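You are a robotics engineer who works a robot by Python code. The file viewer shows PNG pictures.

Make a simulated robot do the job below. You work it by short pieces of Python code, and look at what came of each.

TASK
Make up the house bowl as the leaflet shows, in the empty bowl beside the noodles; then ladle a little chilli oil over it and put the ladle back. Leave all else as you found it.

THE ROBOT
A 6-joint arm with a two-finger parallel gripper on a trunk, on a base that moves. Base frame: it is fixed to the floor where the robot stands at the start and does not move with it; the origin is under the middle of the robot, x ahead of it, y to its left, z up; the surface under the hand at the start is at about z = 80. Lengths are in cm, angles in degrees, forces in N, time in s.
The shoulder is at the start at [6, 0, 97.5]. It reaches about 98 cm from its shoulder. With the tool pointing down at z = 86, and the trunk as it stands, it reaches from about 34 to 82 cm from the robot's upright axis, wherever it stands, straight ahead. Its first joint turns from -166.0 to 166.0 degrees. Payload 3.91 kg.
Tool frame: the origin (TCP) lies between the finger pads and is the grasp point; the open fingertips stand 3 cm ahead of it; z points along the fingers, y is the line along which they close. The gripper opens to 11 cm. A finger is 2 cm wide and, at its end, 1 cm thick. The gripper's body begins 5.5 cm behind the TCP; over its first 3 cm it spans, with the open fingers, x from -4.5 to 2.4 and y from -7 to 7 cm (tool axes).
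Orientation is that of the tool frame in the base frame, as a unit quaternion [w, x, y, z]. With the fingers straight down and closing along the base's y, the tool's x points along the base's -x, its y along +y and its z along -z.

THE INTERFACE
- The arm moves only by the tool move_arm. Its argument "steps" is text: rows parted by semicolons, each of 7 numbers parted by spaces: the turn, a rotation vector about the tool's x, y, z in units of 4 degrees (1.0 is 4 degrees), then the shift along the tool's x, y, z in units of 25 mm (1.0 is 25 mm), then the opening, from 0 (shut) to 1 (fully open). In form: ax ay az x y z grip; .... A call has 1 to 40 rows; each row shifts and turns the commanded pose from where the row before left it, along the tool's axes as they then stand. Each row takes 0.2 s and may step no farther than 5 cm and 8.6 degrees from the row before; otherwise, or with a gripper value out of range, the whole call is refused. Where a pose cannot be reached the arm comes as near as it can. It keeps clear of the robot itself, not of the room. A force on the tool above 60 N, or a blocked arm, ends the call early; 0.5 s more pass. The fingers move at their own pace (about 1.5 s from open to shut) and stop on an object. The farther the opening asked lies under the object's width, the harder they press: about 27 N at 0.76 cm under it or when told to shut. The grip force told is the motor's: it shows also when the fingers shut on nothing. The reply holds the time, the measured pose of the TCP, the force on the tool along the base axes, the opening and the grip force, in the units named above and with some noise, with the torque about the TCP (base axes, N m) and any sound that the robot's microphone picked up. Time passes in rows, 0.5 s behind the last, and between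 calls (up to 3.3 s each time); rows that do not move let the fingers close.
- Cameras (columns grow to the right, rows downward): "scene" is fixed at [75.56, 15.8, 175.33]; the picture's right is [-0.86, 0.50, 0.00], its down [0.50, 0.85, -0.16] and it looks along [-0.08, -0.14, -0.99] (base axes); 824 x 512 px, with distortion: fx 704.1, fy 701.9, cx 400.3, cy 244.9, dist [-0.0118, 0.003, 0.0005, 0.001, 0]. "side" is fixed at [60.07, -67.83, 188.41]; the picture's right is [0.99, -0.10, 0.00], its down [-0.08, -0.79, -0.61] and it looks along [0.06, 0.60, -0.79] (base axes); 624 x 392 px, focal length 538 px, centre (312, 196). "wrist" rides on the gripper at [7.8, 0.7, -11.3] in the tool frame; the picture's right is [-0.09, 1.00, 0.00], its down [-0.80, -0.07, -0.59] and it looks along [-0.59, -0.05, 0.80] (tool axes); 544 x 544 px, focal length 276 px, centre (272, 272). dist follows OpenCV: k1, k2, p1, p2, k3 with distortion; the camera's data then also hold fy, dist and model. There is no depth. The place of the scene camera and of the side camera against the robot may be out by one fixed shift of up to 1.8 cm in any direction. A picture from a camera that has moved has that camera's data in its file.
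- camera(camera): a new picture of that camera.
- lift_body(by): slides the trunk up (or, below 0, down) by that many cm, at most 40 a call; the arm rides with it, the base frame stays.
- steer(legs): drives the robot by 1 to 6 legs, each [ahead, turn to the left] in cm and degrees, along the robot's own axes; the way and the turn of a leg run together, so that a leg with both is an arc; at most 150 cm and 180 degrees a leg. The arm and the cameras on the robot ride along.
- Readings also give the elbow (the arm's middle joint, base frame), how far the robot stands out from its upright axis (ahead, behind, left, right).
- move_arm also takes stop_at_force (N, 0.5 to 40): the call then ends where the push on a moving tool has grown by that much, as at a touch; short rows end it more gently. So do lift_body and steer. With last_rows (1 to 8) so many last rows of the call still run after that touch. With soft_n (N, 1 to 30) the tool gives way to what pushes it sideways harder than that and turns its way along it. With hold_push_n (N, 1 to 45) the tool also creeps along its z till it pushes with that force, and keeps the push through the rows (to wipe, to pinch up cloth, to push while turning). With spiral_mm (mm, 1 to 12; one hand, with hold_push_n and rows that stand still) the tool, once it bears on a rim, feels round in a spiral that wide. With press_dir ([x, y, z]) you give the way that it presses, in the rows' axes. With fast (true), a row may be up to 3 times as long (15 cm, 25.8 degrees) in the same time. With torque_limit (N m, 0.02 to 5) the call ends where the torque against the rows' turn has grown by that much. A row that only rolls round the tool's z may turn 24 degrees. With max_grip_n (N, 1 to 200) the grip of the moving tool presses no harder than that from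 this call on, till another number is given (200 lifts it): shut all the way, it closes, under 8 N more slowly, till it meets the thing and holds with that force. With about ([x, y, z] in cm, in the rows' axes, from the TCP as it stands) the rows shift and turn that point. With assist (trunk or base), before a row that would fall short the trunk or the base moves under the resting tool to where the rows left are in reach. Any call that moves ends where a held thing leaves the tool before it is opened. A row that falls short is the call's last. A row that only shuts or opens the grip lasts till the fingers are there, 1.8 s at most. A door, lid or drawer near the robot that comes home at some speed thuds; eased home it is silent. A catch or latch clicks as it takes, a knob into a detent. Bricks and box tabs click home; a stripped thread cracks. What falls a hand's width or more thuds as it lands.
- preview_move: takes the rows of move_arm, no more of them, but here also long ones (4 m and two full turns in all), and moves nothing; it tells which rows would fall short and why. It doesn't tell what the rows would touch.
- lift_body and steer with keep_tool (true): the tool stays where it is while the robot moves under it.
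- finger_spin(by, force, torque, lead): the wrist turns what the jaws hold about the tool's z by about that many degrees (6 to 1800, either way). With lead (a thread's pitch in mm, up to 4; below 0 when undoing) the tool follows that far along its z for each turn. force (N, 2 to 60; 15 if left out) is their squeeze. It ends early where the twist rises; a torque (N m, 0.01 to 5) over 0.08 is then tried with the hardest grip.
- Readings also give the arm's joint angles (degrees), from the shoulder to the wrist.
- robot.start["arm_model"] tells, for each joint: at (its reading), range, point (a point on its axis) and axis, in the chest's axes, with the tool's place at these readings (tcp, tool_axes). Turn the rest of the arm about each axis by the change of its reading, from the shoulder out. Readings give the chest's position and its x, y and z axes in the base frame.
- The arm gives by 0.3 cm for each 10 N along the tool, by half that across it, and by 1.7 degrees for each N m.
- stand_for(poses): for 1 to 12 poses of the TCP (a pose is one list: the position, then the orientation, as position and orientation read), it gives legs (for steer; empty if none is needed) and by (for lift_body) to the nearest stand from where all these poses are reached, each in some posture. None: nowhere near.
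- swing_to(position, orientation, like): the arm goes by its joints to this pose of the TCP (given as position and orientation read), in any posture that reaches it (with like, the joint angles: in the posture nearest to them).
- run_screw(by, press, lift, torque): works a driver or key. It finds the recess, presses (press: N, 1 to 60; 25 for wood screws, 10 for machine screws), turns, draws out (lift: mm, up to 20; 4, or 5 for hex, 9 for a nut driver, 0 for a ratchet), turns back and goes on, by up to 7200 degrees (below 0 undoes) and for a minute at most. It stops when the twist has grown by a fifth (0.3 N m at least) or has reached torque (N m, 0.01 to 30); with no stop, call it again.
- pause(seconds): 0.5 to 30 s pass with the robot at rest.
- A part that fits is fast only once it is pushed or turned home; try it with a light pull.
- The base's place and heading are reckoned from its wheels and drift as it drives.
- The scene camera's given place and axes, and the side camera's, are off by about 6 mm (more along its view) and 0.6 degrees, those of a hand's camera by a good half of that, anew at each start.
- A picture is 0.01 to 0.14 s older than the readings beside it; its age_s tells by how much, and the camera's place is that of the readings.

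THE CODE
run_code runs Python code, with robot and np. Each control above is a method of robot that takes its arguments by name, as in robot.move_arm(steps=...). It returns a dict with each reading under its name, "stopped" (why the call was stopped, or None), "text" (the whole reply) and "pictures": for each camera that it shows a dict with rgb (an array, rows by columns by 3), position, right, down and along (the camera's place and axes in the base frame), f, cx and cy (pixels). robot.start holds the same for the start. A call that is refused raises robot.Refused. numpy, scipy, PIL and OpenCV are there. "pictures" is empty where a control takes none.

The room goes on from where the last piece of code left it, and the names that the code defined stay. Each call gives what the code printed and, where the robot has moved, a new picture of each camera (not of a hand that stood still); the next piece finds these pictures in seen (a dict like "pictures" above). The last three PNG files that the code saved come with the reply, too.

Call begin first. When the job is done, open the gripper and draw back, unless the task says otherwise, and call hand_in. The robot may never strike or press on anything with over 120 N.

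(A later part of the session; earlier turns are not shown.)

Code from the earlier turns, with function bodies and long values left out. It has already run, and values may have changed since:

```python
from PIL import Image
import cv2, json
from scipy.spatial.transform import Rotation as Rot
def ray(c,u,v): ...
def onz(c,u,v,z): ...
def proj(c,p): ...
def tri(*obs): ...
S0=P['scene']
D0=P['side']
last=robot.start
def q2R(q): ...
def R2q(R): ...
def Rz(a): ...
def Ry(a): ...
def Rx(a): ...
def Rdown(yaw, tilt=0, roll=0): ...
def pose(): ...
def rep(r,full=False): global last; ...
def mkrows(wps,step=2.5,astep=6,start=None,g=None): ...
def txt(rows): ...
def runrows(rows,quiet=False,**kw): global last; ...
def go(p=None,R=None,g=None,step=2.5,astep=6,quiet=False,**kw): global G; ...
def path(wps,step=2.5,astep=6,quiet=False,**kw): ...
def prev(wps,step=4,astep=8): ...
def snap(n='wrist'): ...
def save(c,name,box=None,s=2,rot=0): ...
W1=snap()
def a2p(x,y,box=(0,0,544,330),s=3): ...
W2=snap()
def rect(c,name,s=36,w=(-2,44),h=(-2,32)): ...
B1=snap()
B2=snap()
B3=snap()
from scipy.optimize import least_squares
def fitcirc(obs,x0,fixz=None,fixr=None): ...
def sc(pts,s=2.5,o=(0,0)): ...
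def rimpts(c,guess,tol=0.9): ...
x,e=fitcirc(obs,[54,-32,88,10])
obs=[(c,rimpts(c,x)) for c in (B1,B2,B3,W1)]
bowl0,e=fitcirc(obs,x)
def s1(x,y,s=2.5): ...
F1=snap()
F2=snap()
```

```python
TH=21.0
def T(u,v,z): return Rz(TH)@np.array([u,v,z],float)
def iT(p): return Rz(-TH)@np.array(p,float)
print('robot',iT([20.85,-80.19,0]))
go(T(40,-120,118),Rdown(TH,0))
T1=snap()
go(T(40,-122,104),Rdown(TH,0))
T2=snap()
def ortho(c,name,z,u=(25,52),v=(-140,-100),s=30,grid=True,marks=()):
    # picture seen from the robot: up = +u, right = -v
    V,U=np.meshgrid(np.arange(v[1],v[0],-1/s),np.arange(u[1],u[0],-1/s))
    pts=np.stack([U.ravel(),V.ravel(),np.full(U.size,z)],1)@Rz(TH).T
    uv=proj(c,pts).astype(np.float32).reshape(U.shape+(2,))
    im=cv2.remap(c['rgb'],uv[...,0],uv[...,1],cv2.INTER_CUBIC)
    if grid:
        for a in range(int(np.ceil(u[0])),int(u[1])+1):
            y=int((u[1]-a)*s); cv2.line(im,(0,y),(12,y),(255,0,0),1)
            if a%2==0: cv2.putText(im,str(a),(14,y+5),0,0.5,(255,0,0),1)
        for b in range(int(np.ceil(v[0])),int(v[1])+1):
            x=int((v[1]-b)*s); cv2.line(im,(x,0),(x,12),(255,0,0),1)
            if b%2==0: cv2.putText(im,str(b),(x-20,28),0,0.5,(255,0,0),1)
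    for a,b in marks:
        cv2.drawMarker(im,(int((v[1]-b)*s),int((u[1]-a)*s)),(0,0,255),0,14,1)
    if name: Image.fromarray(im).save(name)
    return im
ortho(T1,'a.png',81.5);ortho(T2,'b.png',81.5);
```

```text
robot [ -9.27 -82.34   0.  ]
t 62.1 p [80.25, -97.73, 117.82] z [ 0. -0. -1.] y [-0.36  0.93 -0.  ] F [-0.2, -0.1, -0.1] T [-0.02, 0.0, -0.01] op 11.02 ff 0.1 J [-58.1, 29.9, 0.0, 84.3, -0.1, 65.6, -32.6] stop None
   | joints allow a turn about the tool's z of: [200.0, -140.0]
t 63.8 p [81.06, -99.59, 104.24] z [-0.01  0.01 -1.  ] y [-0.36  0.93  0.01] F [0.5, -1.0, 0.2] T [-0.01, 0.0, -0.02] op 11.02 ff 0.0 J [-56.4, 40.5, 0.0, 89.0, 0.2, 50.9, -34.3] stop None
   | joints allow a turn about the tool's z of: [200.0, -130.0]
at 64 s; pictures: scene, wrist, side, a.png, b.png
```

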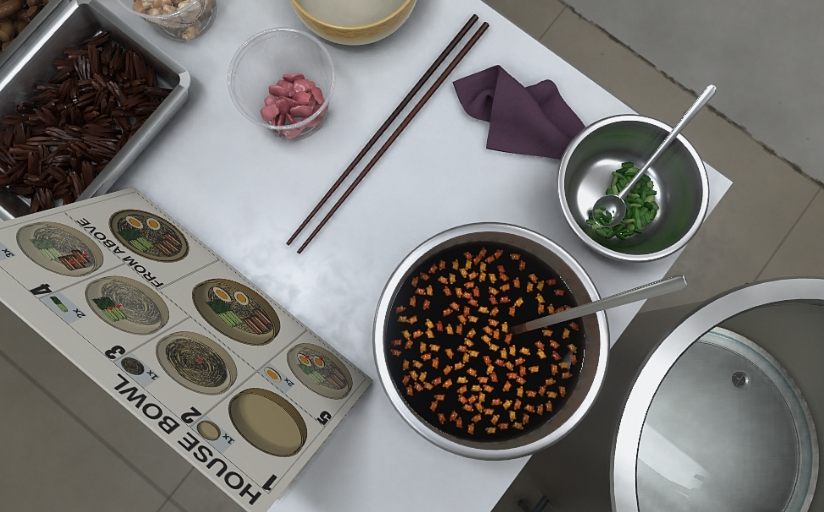

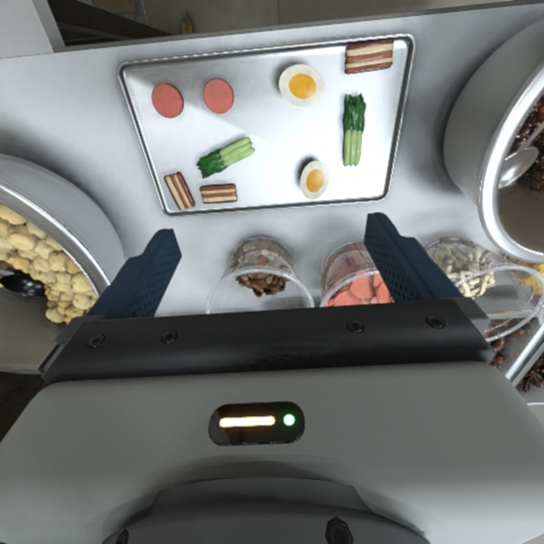

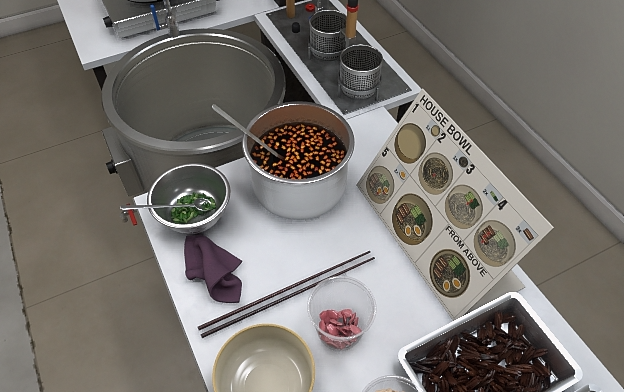

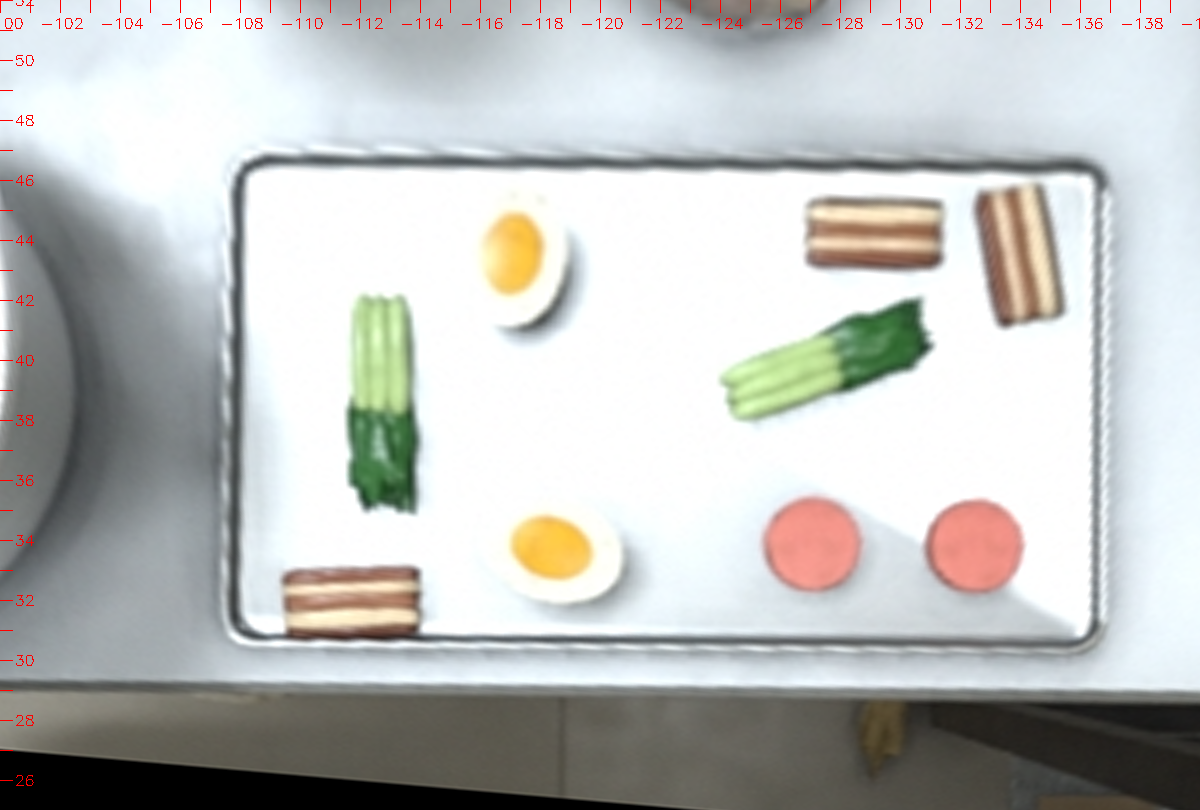

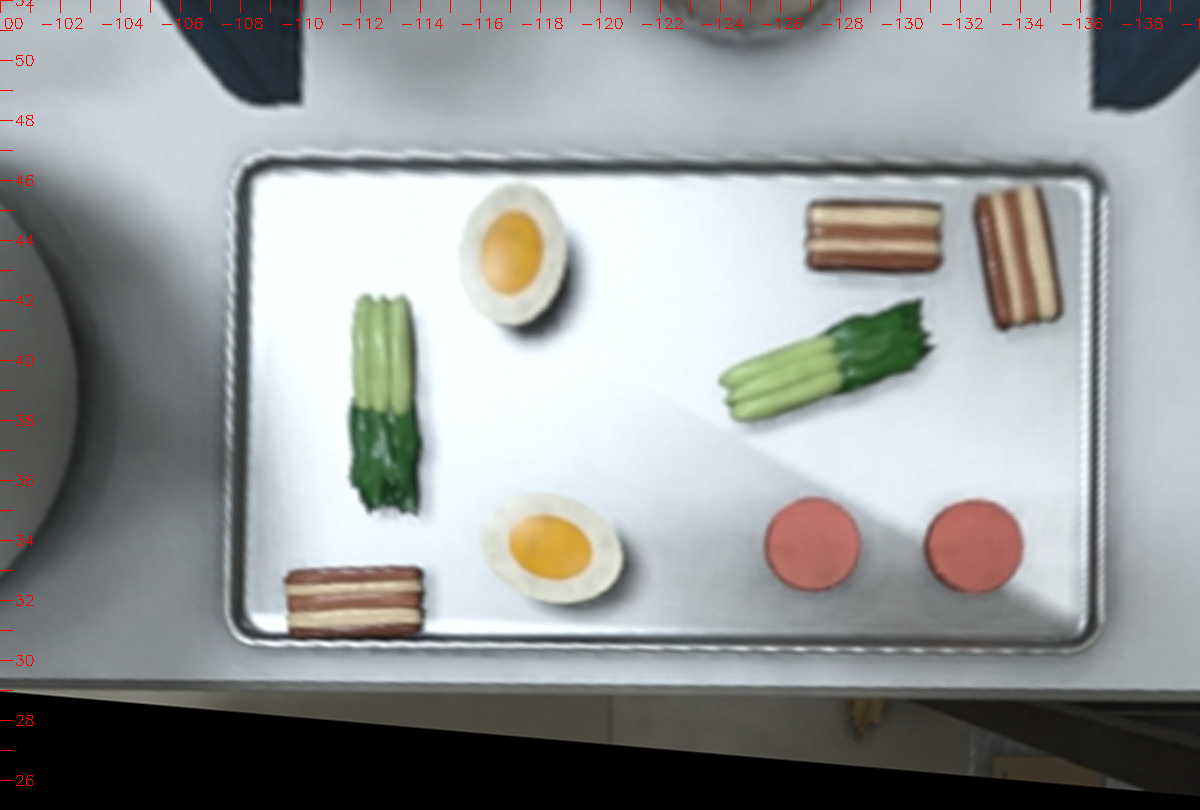

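```python
go(T(30,-116,95),Rdown(TH,30))
go(T(27,-116,87),Rdown(TH,50),step=1.5)
T3=snap(); save(T3,'a.png',(60,40,500,300),3.5,180)
go(T(30,-130,89),Rdown(TH,45),step=1.5)
T4=snap(); save(T4,'b.png',(60,40,500,300),3.5,180)
```

```text
t 65.5 p [69.58, -97.59, 94.87] z [ 0.47  0.18 -0.86] y [-0.36  0.93 -0.  ] F [-0.4, -0.2, -0.8] T [-0.02, -0.03, 0.03] op 11.02 ff 0.1 J [-47.3, 36.3, 0.0, 128.6, 110.9, 21.4, -151.3] stop None
   | joints allow a turn about the tool's z of: [320.0, -20.0]
t 66.6 p [68.46, -98.03, 91.47] z [ 0.59  0.22 -0.78] y [-0.35  0.94  0.  ] F [0.3, 0.6, -0.5] T [-0.03, -0.02, 0.0] op 11.02 ff 0.1 J [-43.2, 43.4, 0.0, 131.2, 127.1, 35.7, -172.8] stop None
   | out of reach, approached as far as the arm can: row 3 (row 3: joint 6 at its end (1 is at the shoulder); short by 0.6 cm and 1.0 degrees)
   | joints allow a turn about the tool's z of: [340.0, 0.0]
t 69.2 p [74.63, -110.53, 88.92] z [ 0.66  0.26 -0.71] y [-0.36  0.93 -0.  ] F [-0.6, -0.5, -1.2] T [0.03, 0.01, -0.02] op 11.02 ff 0.1 J [-31.7, 53.9, 0.0, 109.9, 103.8, 38.6, -157.5] stop None
   | joints allow a turn about the tool's z of: [330.0, -10.0]
at 69 s; pictures: scene, wrist, side, a.png, b.png
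```

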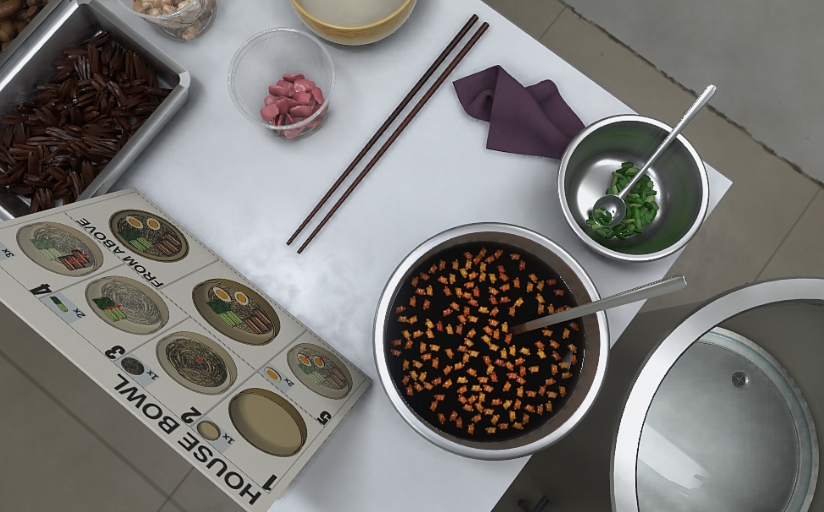

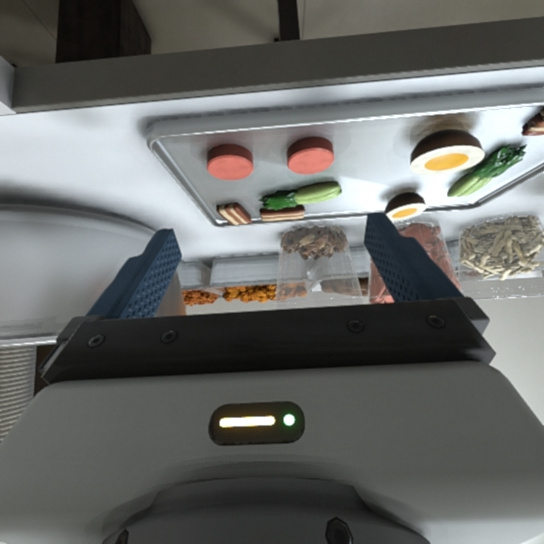

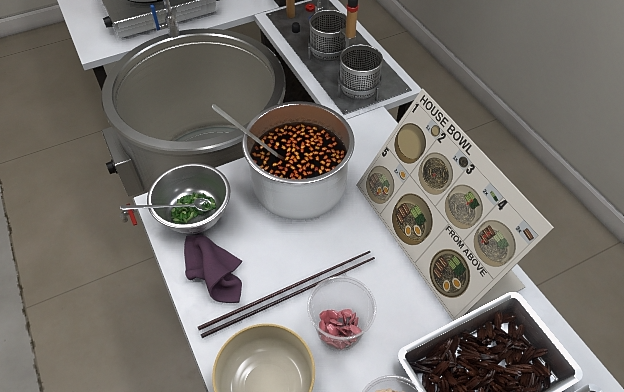

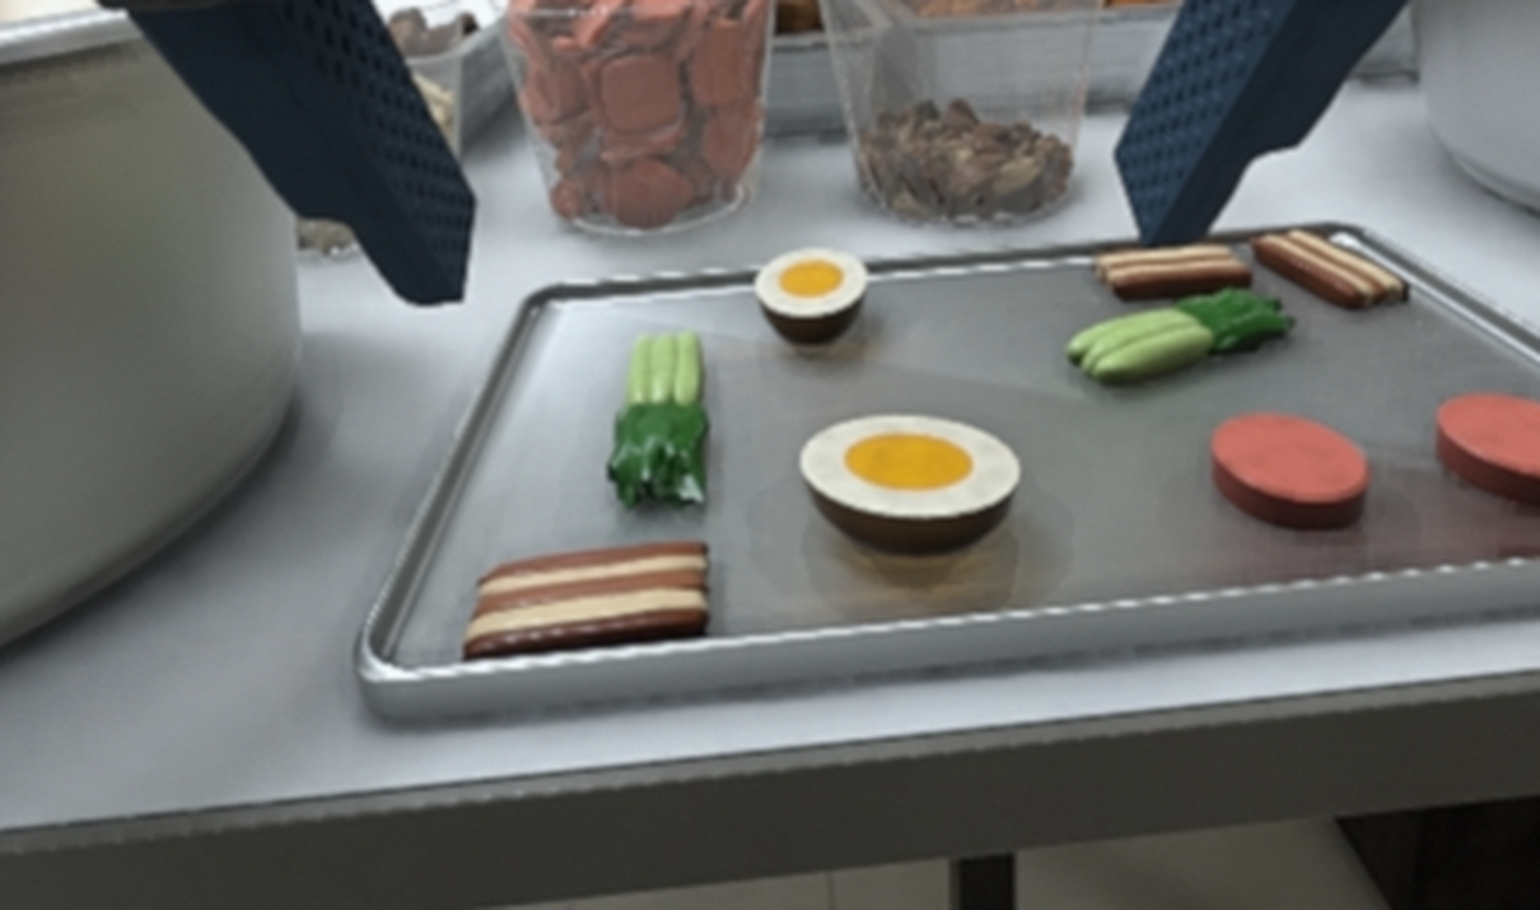

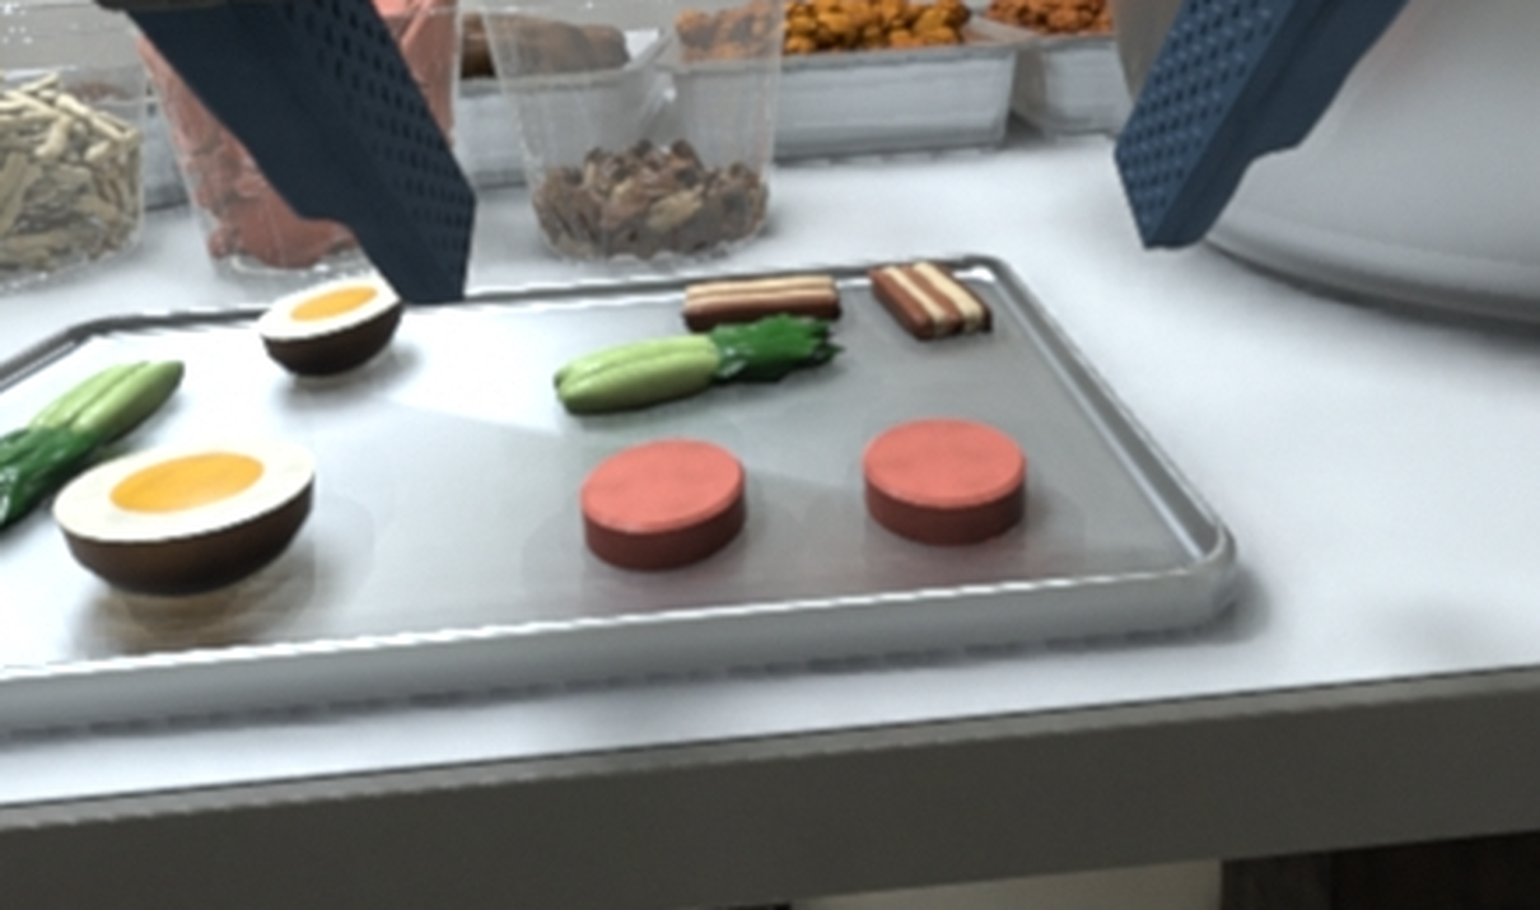

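```python
wp=[(T(34,-128,100),Rdown(TH,25)),(T(38,-124,104),Rdown(TH,0))]
prev(wp); path(wp,astep=4)
CAL=[]
def cal():
    r=robot.pause(seconds=0.5); global last
    r=robot.camera(camera='wrist'); c=r['pictures']['wrist']
    CAL.append(c); return c
for u,v,z,yaw in [(38,-124,102,0),(37,-124,104,-80),(37,-122,106,-150),(37,-124,104,80),(36,-126,95,0)]:
    wp=[(T(u,v,max(z,104)),Rdown(TH+yaw))]
    if yaw==80: wp=[(T(u,v,106),Rdown(TH-40))]+wp
    if z<104: wp.append((T(u,v,z),None))
    path(wp,astep=8); cal()
print(robot.camera(camera='wrist').keys())
ims=[ortho(c,None,81.3,s=15) for c in CAL]+[ortho(T4,None,81.3,s=15)]
Image.fromarray(np.vstack([np.hstack(ims[:2]),np.hstack(ims[2:4]),np.hstack(ims[4:6])])).save('a.png')
```

```text
every row is in reach
t 72.0 p [80.02, -102.15, 104.08] z [-0.  0. -1.] y [-0.36  0.93  0.  ] F [-0.1, 0.3, 0.5] T [-0.01, -0.02, 0.04] op 11.02 ff 0.0 J [-53.7, 40.1, 0.0, 89.9, 0.2, 50.1, -36.9] stop None
   | joints allow a turn about the tool's z of: [210.0, -130.0]
t 72.8 p [79.96, -102.08, 101.77] z [-0.  0. -1.] y [-0.36  0.93  0.  ] F [-0.5, 0.1, -0.3] T [0.04, 0.0, 0.02] op 11.02 ff 0.0 J [-53.9, 42.0, 0.0, 90.6, -0.1, 47.7, -36.8] stop None
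   | joints allow a turn about the tool's z of: [210.0, -130.0]
t 75.8 p [78.88, -102.61, 104.16] z [ 0.  0. -1.] y [0.86 0.51 0.  ] F [0.5, -0.3, 0.3] T [0.0, 0.0, 0.03] op 11.02 ff 0.1 J [-53.1, 38.8, 0.0, 92.4, 0.0, 48.6, 42.6] stop None
   | joints allow a turn about the tool's z of: [130.0, -210.0]
t 78.7 p [78.3, -100.61, 105.9] z [-0. -0. -1.] y [ 0.78 -0.63  0.  ] F [0.8, -0.4, 0.9] T [0.02, 0.04, -0.03] op 11.02 ff 0.0 J [-54.8, 36.2, 0.0, 94.2, -0.1, 49.7, 114.0] stop None
   | joints allow a turn about the tool's z of: [50.0, -280.0]
t 85.5 p [78.86, -102.5, 104.05] z [-0. -0. -1.] y [-0.98 -0.19  0.  ] F [-1.2, 0.4, -0.5] T [0.01, 0.01, 0.02] op 11.02 ff 0.0 J [-53.2, 38.9, 0.0, 92.3, -0.2, 48.9, -117.0] stop None
   | joints allow a turn about the tool's z of: [290.0, -50.0]
t 89.2 p [78.98, -104.68, 95.12] z [ 0.  0. -1.] y [-0.37  0.93  0.  ] F [0.1, 0.7, 0.2] T [-0.03, -0.01, 0.0] op 11.02 ff 0.1 J [-51.1, 48.0, 0.0, 91.7, 0.0, 40.3, -40.0] stop None
   | joints allow a turn about the tool's z of: [210.0, -130.0]
dict_keys(['stopped', 'text', 'taken', 'pictures'])
at 90 s; pictures: scene, wrist, side, a.png
```

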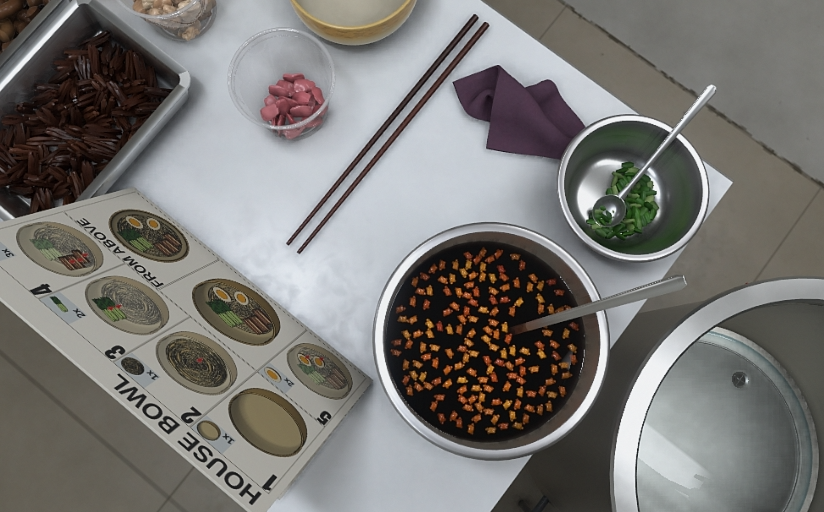

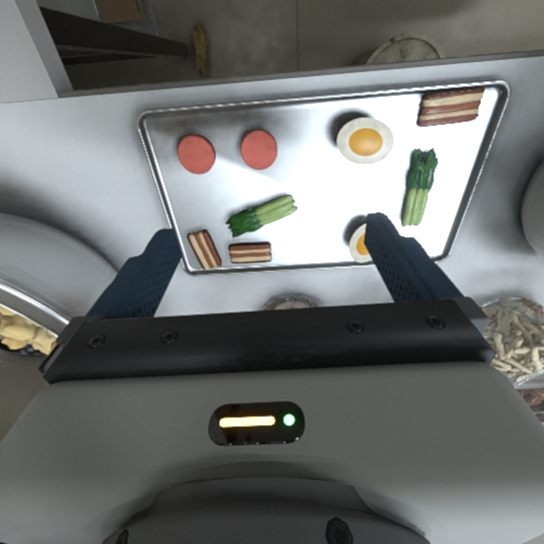

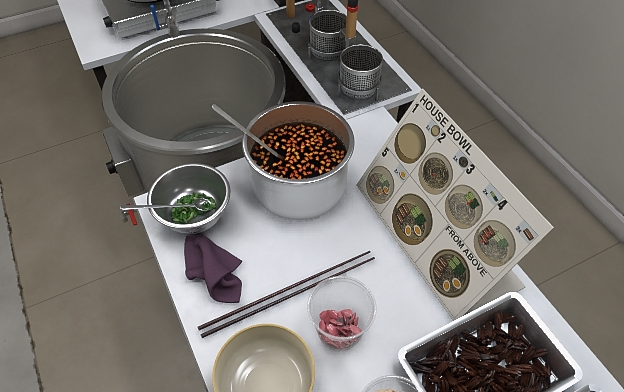

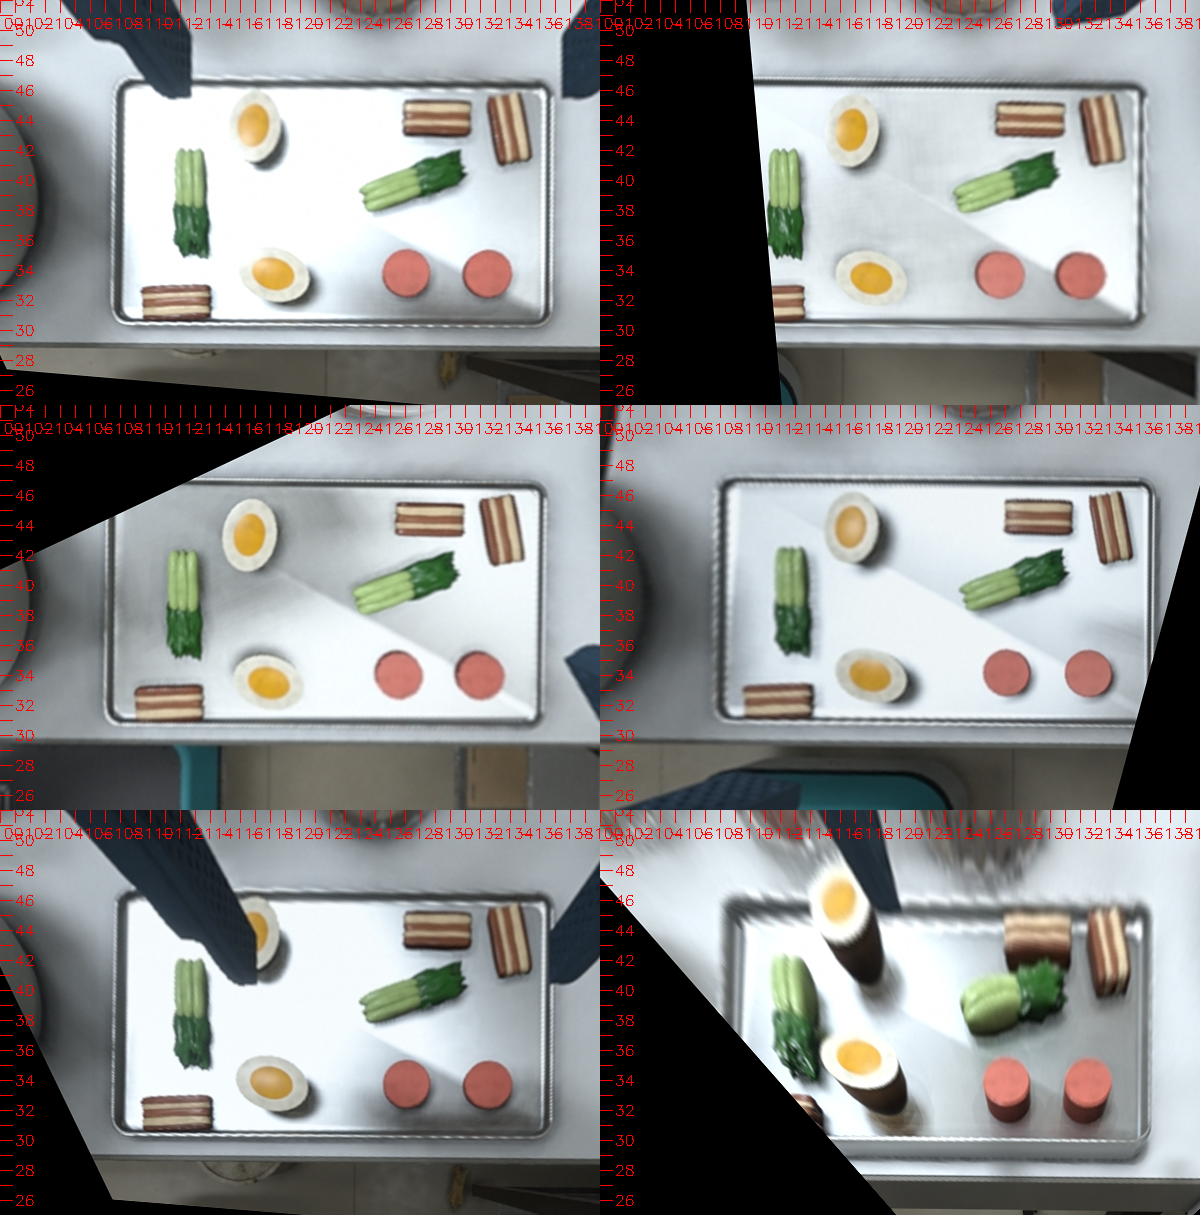

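```python
def blob(c,p,kind,rad=2.6):
    # centroid on the plane z=p[2] round p (table frame), returned as pixel
    s=30
    im=ortho(c,None,p[2],u=(p[0]-rad,p[0]+rad),v=(p[1]-rad,p[1]+rad),s=s,grid=False).astype(float)
    r,g,b=im[...,0],im[...,1],im[...,2]
    if kind=='red':
        m=(r-g>40)
        if m.sum()<100: return None
        m&=r>0.8*np.percentile(r[m],80)
    else:
        m=(r-b>75)&(r>140)
    n,l,st,ce=cv2.connectedComponentsWithStats(m.astype(np.uint8))
    if n<2: return None
    k=1+np.argmax(st[1:,4]); x,y=ce[k]
    q=T(p[0]+rad-y/s,p[1]+rad-x/s,p[2])
    return proj(c,q),st[k,4]/s/s
F0=[((33.9,-127,81.3),'red'),((33.9,-132.3,81.3),'red'),((33.8,-118.2,82.1),'y'),((43.5,-116.9,82.1),'y')]
views=[T1,T2,T3,T4]+CAL
OB=[]
for i,c in enumerate(views):
    for j,(p,k) in enumerate(F0):
        b=blob(c,p,k)
        if b is None: continue
        ok=(b[1]>6.8 if k=='red' else b[1]>3.7)
        print(i,j,b[0],round(b[1],2),ok)
        if ok: OB.append((i,j,b[0]))
def corr(c,x):
    M=np.stack([c['right'],c['down'],c['along']],1)
    U_,_,V_=np.linalg.svd(M); M=U_@V_
    M2=M@Rot.from_rotvec(np.radians(x[3:6])).as_matrix()
    d=dict(c); d['position']=np.array(c['position'])+M@x[:3]; d['right'],d['down'],d['along']=M2.T
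    return d
def res(x):
    out=[]
    for i,j,uv in OB: out+=list(proj(corr(views[i],x),x[6+3*j:9+3*j])-uv)
    return np.array(out+list(x[:3]/0.3*0.5)+list(x[3:6]/0.35*0.5))
x0=np.r_[np.zeros(6),np.concatenate([T(*p) for p,k in F0])]
s=least_squares(res,x0,loss='soft_l1'); XC=s.x[:6]
print(XC,np.sqrt(np.mean(s.fun**2)),[iT(s.x[6+3*j:9+3*j]) for j in range(4)])
print(s.fun[:-6].reshape(-1,2).T)
```

```text
0 0 [220.58  88.21] 7.51 True
0 1 [183.36  91.71] 7.34 True
0 2 [280.78  80.56] 4.35 True
0 3 [292.28 152.75] 3.92 True
1 0 [217.8   96.53] 7.13 True
1 1 [166.79 101.12] 7.17 True
1 2 [301.83  85.8 ] 4.35 True
1 3 [313.78 180.88] 3.91 True
2 0 [131.7  170.12] 7.45 True
2 1 [ 65.59 176.23] 7.49 True
2 2 [240.13 167.84] 4.43 True
2 3 [267.71 219.96] 4.19 True
3 0 [310.72 162.37] 7.38 True
3 1 [230.43 168.81] 7.55 True
3 2 [445.84 162.01] 4.39 True
3 3 [403.79 212.84] 3.94 True
4 0 [238.18 118.32] 7.24 True
4 1 [185.33 122.68] 7.33 True
4 2 [325.61 108.38] 4.35 True
4 3 [333.93 202.19] 4.0 True
5 0 [243.76 174.48] 7.26 True
5 1 [242.24 215.32] 7.07 True
5 2 [243.73  89.62] 4.44 True
5 3 [340.91  84.65] 4.33 True
6 0 [293.65 187.36] 7.11 True
6 1 [328.85 204.42] 7.01 True
6 2 [230.12 161.35] 4.36 True
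6 3 [251.15  66.64] 4.38 True
7 0 [289.76 117.05] 6.88 True
7 1 [277.68  55.33] 7.05 True
7 2 [307.48 194.69] 3.87 True
7 3 [237.31 222.48] 3.42 False
8 0 [258.54 150.85] 7.04 True
8 1 [195.8  155.42] 7.19 True
8 2 [364.65 141.47] 3.81 True
8 3 [361.26 246.38] 1.54 False
[ 0.04  0.35 -0.08  0.25  0.42 -0.1 ] 0.39524328776065826 [array([  34.  , -126.88,   81.52]), array([  33.98, -132.36,   81.5 ]), array([  33.75, -118.15,   82.42]), array([  43.41, -116.83,   82.36])]
[[-0.12 -0.07 -0.13  0.23  0.48  0.13  0.65  0.93  0.01 -0.03 -0.29 -0.41 -0.36  0.23 -0.59 -0.37 -0.21 -0.33  0.06 -0.07  0.32  0.3   0.07 -0.05
   0.06  0.09 -0.35 -0.25 -0.09 -0.04 -0.04  0.4   0.05  0.53]
 [-0.   -0.09 -0.14 -0.32 -0.72 -0.52 -0.83 -0.77  0.31  0.26  0.16  0.32 -0.32 -0.53 -0.37 -0.01 -0.22 -0.1   0.03 -0.25  0.64  1.09  0.55  0.54
   0.04  0.11 -0.08 -0.93  0.43  0.36  0.42  0.27  0.44  0.41]]
at 90 s; pictures: none, as the robot has not moved
```

```python
def snap(n='wrist'):
    c=robot.camera(camera=n)['pictures'][n]
    return corr(c,XC) if n=='wrist' else c
T1,T2,T3,T4=[corr(c,XC) for c in (T1,T2,T3,T4)]; CALc=[corr(c,XC) for c in CAL]
print(iT([62.8,-51,83]),iT([55.46,-33.14,88]))
path([(T(38,-122,114),None),(T(40,-66,114),Rdown(TH+10))],step=3)
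N1=snap()
go(T(39,-52,106),Rdown(TH+40))
N2=snap()
wp=[(T(34,-64,100),Rdown(TH+10,15)),(T(31,-68,92),Rdown(TH+5,18))]
prev(wp);path(wp)
N3=snap()
save(N1,'a.png',(0,0,544,330),2.5);save(N2,'b.png',(0,0,544,330),2.5);save(N3,'c.png',(100,80,444,320),4)
```

```text
[ 40.35 -70.12  83.  ] [ 39.9  -50.81  88.  ]
t 95.0 p [62.98, -52.15, 113.81] z [ 0.   -0.01 -1.  ] y [-0.5   0.87 -0.01] F [0.3, 0.4, 0.5] T [0.0, 0.01, 0.02] op 11.02 ff 0.1 J [-110.0, 24.1, 0.0, 100.7, -0.5, 55.3, 10.7] stop None
   | out of reach, approached as far as the arm can: row 25 (row 25: the arm would meet the robot's body; short by 2.4 cm and 0.0 degrees)
   | joints allow a turn about the tool's z of: [160.0, -180.0]
t 95.4 p [62.99, -52.15, 113.8] z [ 0. -0. -1.] y [-0.5   0.87 -0.  ] F [0.0, 0.0, -1.3] T [-0.01, 0.0, -0.01] op 11.02 ff 0.0 J [-109.9, 24.1, 0.0, 100.8, -0.4, 55.2, 10.6] stop None
   | out of reach, approached as far as the arm can: row 1 (row 1: the arm would meet the robot's body; short by 2.4 cm and 3.0 degrees)
   | joints allow a turn about the tool's z of: [160.0, -180.0]
would fall short: row 1, 2, 3, 4, 5 (row 1: the arm would meet the robot's body; short by 3.2 cm and 3.0 degrees; no clear posture reaches the last pose from here; it does with the base 10.0 cm ahead and 0.0 to the left; it does with the tool turned by [-13.0, -6.0, -5.0] degrees about the base axes; with assist the robot looks for a place from which the rows are in reach)
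t 95.6 p [62.99, -52.14, 113.79] z [ 0.   -0.01 -1.  ] y [-0.5   0.87 -0.01] F [-0.5, -0.2, -0.3] T [0.0, 0.01, -0.04] op 11.02 ff 0.0 J [-109.9, 24.1, 0.0, 100.8, -0.4, 55.2, 10.6] stop None
   | out of reach, approached as far as the arm can: row 1 (row 1: the arm would meet the robot's body; short by 2.4 cm and 2.0 degrees)
   | joints allow a turn about the tool's z of: [160.0, -180.0]
at 96 s; pictures: scene, wrist, side, a.png, b.png, c.png
```

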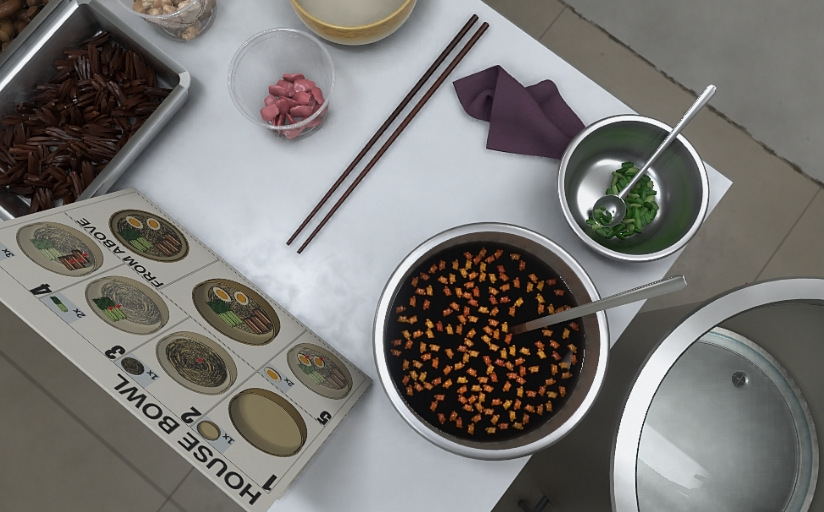

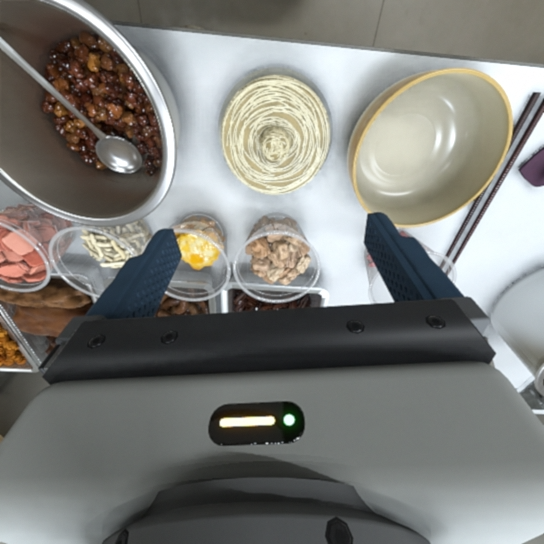

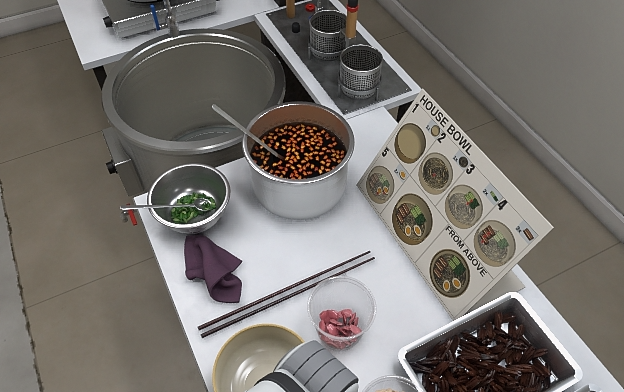

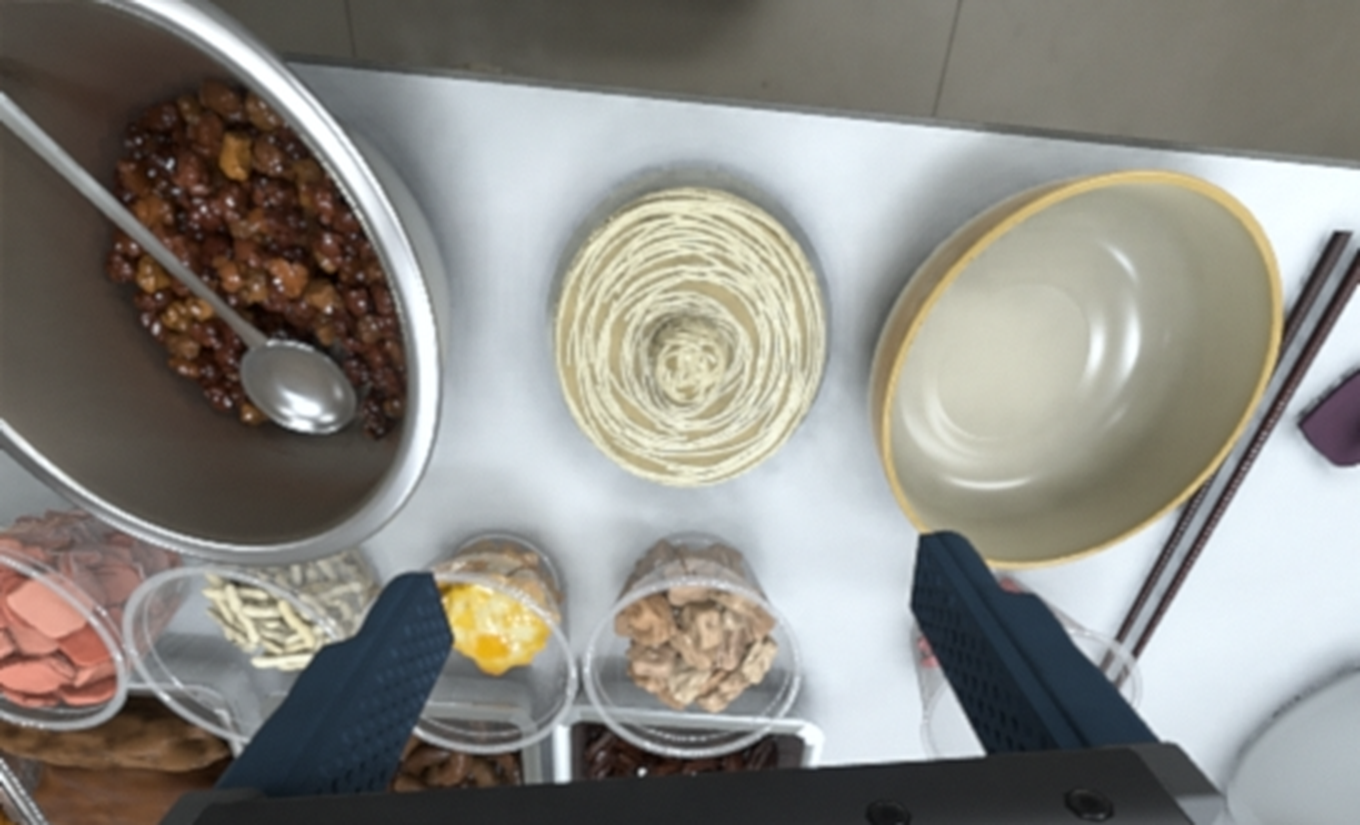

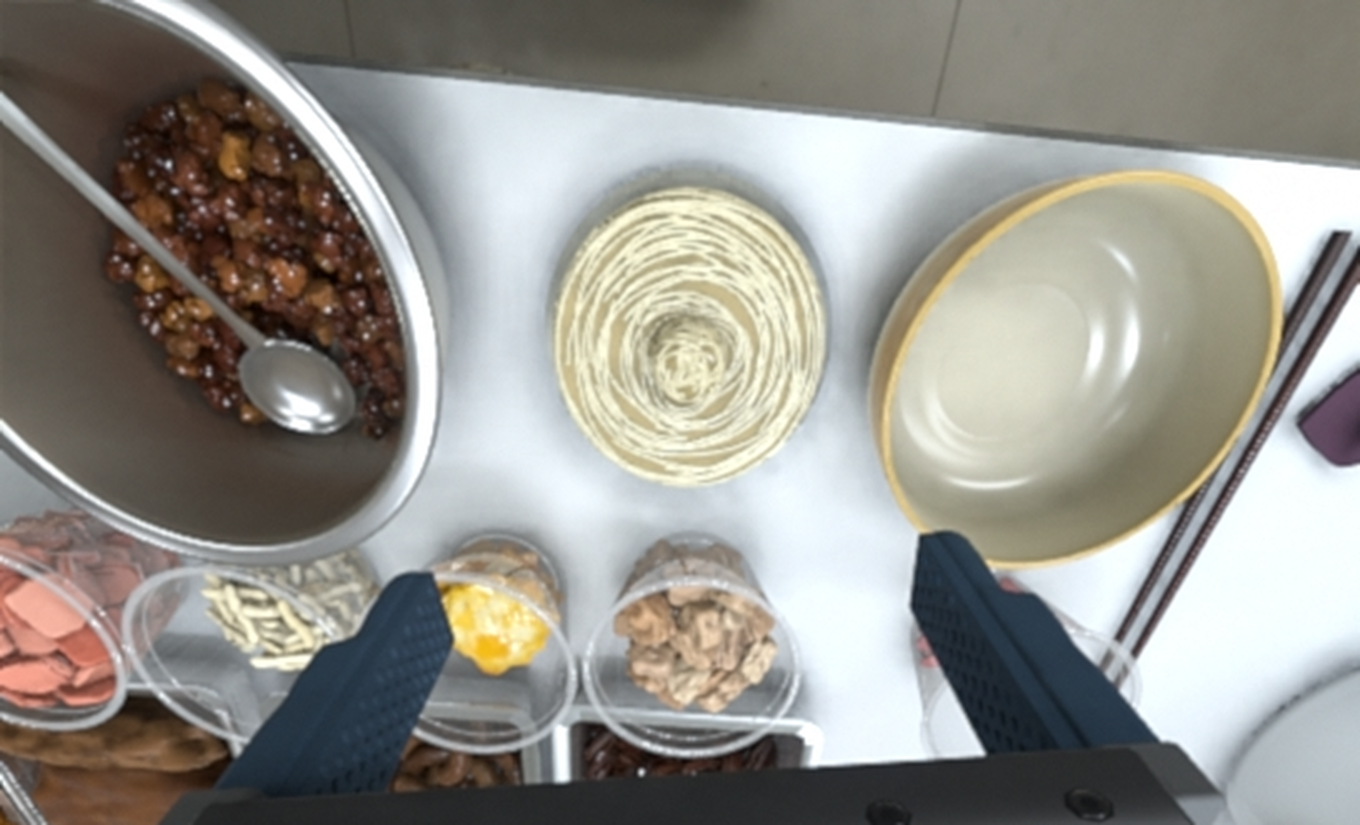

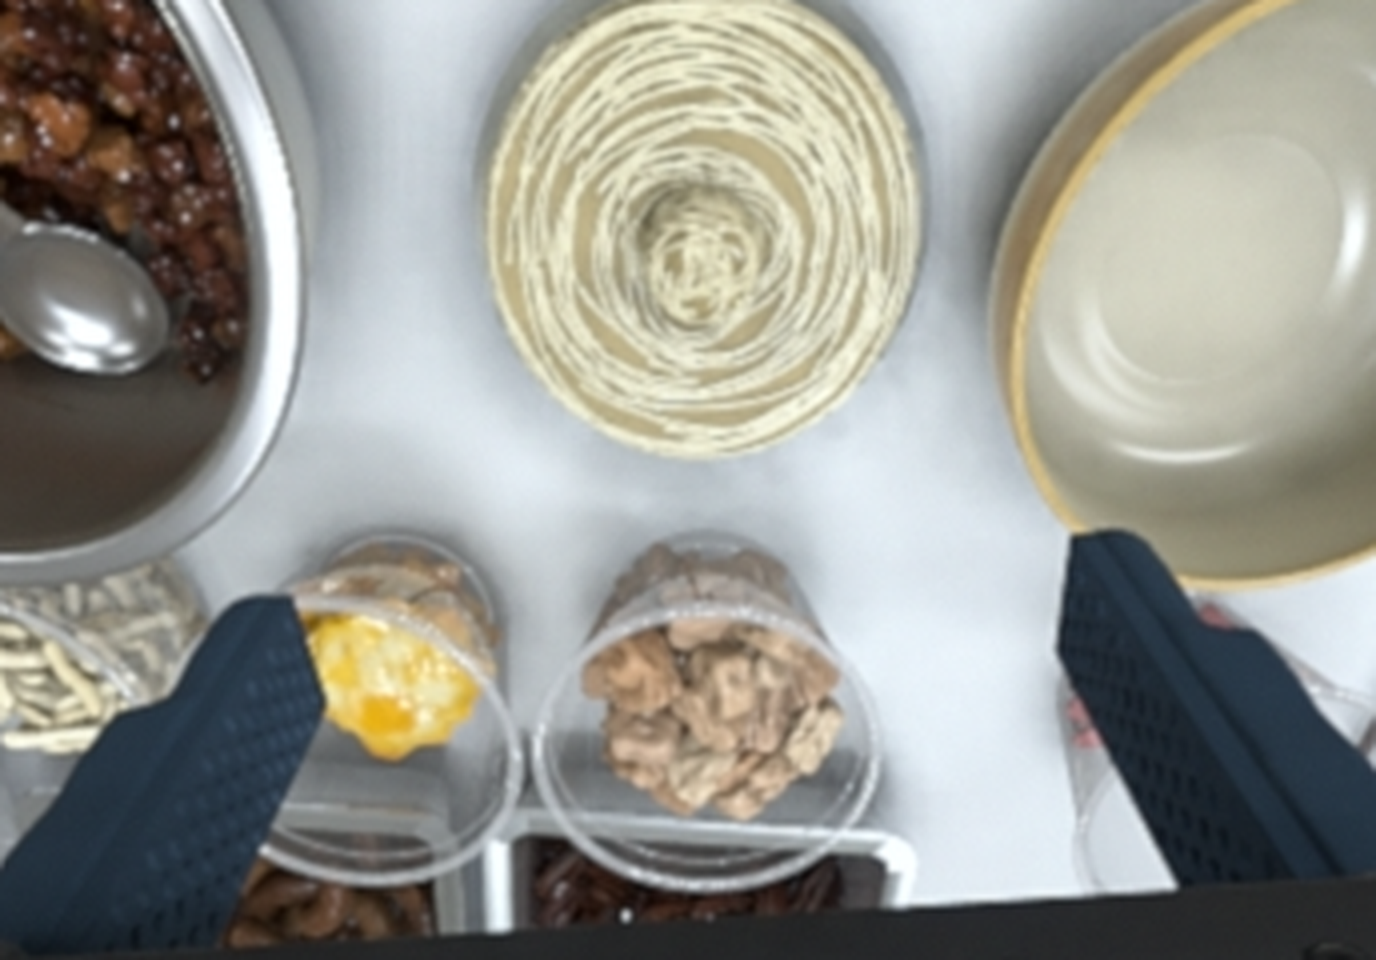

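```python
go(T(38,-76,118),Rdown(TH))
rep(robot.steer(legs=[[0,88]],keep_tool=True),True)
```

```text
t 96.8 p [62.46, -57.47, 117.96] z [-0.  0. -1.] y [-0.36  0.93  0.  ] F [0.0, -0.1, 0.2] T [-0.02, 0.0, 0.01] op 11.02 ff 0.1 J [-105.2, 16.8, 0.0, 104.8, 0.3, 58.4, 14.5] stop None
   | joints allow a turn about the tool's z of: [150.0, -180.0]
t 109.5 p [62.42, -57.43, 117.82] z [ 0.    0.01 -1.  ] y [-0.36  0.93  0.01] F [0.1, -0.2, 0.1] T [-0.01, -0.04, 0.03] op 11.02 ff 0.2 J [-12.4, 7.7, 0.0, 117.3, 0.4, 54.7, 9.0] stop None
   | time_s: 109.5
   | position: [62.42, -57.43, 117.82]
   | orientation: [0.001, -0.185, 0.983, 0.003]
   | wrist_force: [0.1, -0.2, 0.1]
   | torque: [-0.01, -0.04, 0.03]
   | opening: 11.02
   | finger_force: 0.2
   | joint angles: [-12.4, 7.7, 0.0, 117.3, 0.4, 54.7, 9.0]
   | elbow: [34.42, -73.93, 156.54]
   | trunk travel left (down, up): [-59.9, 1.1]
   | robot x, y, heading: [20.85, -80.71, 18.5]
   | stands out: [51.8, 26.0, 26.8, 26.3]
   | chest position: [20.9, -80.38, 117.34]
   | chest axes: [[0.9503, 0.3113, -0.0002], [-0.3113, 0.9503, 0.0001], [0.0002, 0.0, 1.0]]
at 110 s; pictures: scene, wrist, side
```

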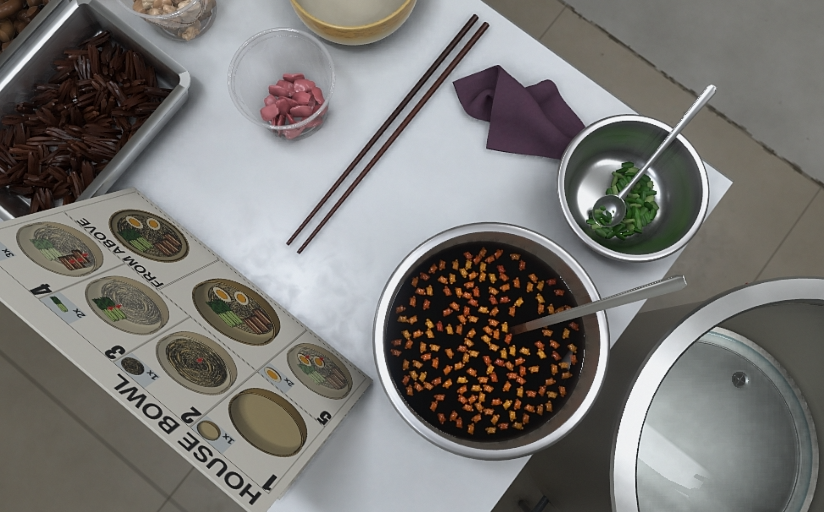

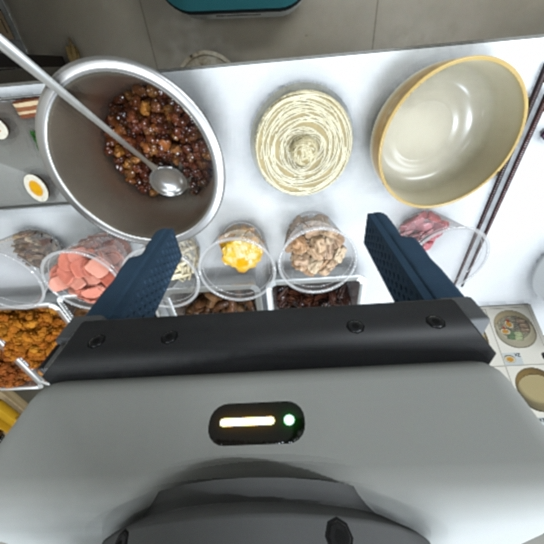

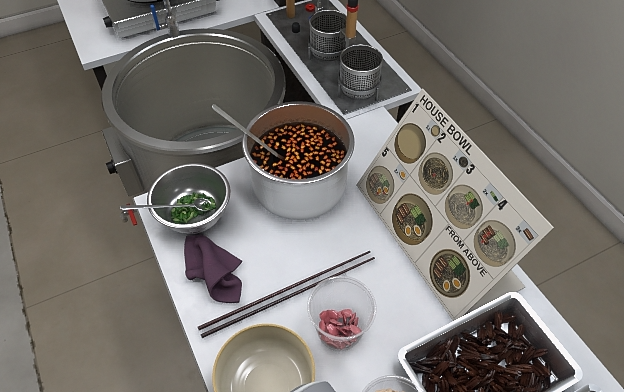

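```python
N0=snap()
go(T(41,-53,104),Rdown(TH)); N1=snap()
go(T(41,-70,102),Rdown(TH)); N2=snap()
wp=[(T(33,-70,92),Rdown(TH,18))]
prev(wp);path(wp)
N3=snap()
save(N1,'a.png',(0,0,544,330),2.5);save(N2,'b.png',(0,0,544,330),2.5);save(N3,'c.png',(100,80,444,320),4,180)
```

```text
t 112.2 p [57.25, -34.9, 104.07] z [ 0. -0. -1.] y [-0.35  0.94 -0.  ] F [-0.7, -0.4, -0.3] T [-0.02, 0.03, 0.0] op 11.02 ff 0.0 J [-37.0, 33.4, 0.0, 102.7, -0.2, 44.0, 34.5] stop None
   | joints allow a turn about the tool's z of: [130.0, -200.0]
t 114.0 p [63.45, -50.32, 101.74] z [-0.    0.01 -1.  ] y [-0.37  0.93  0.01] F [-0.4, 0.9, 0.3] T [-0.02, 0.01, 0.0] op 11.02 ff 0.0 J [-19.1, 28.6, 0.0, 117.0, 0.6, 34.3, 15.4] stop None
   | joints allow a turn about the tool's z of: [150.0, -180.0]
would fall short: row 3, 4 (row 3: the arm can't take that pose from this posture; short by 0.7 cm and 1.0 degrees; another posture of the arm reaches the last pose; with assist the robot looks for a place from which the rows are in reach)
t 115.4 p [58.07, -52.56, 95.13] z [ 0.2   0.08 -0.98] y [-0.36  0.93  0.01] F [-0.8, -0.4, -0.1] T [-0.02, -0.01, 0.01] op 11.02 ff 0.0 J [-23.5, 30.5, 0.0, 134.5, -49.5, 5.3, 69.6] stop None
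   | out of reach, approached as far as the arm can: row 5 (row 5: the arm can't take that pose from this posture; short by 1.7 cm and 2.0 degrees)
   | joints allow a turn about the tool's z of: [100.0, -250.0]
at 115 s; pictures: scene, wrist, side, a.png, b.png, c.png
```

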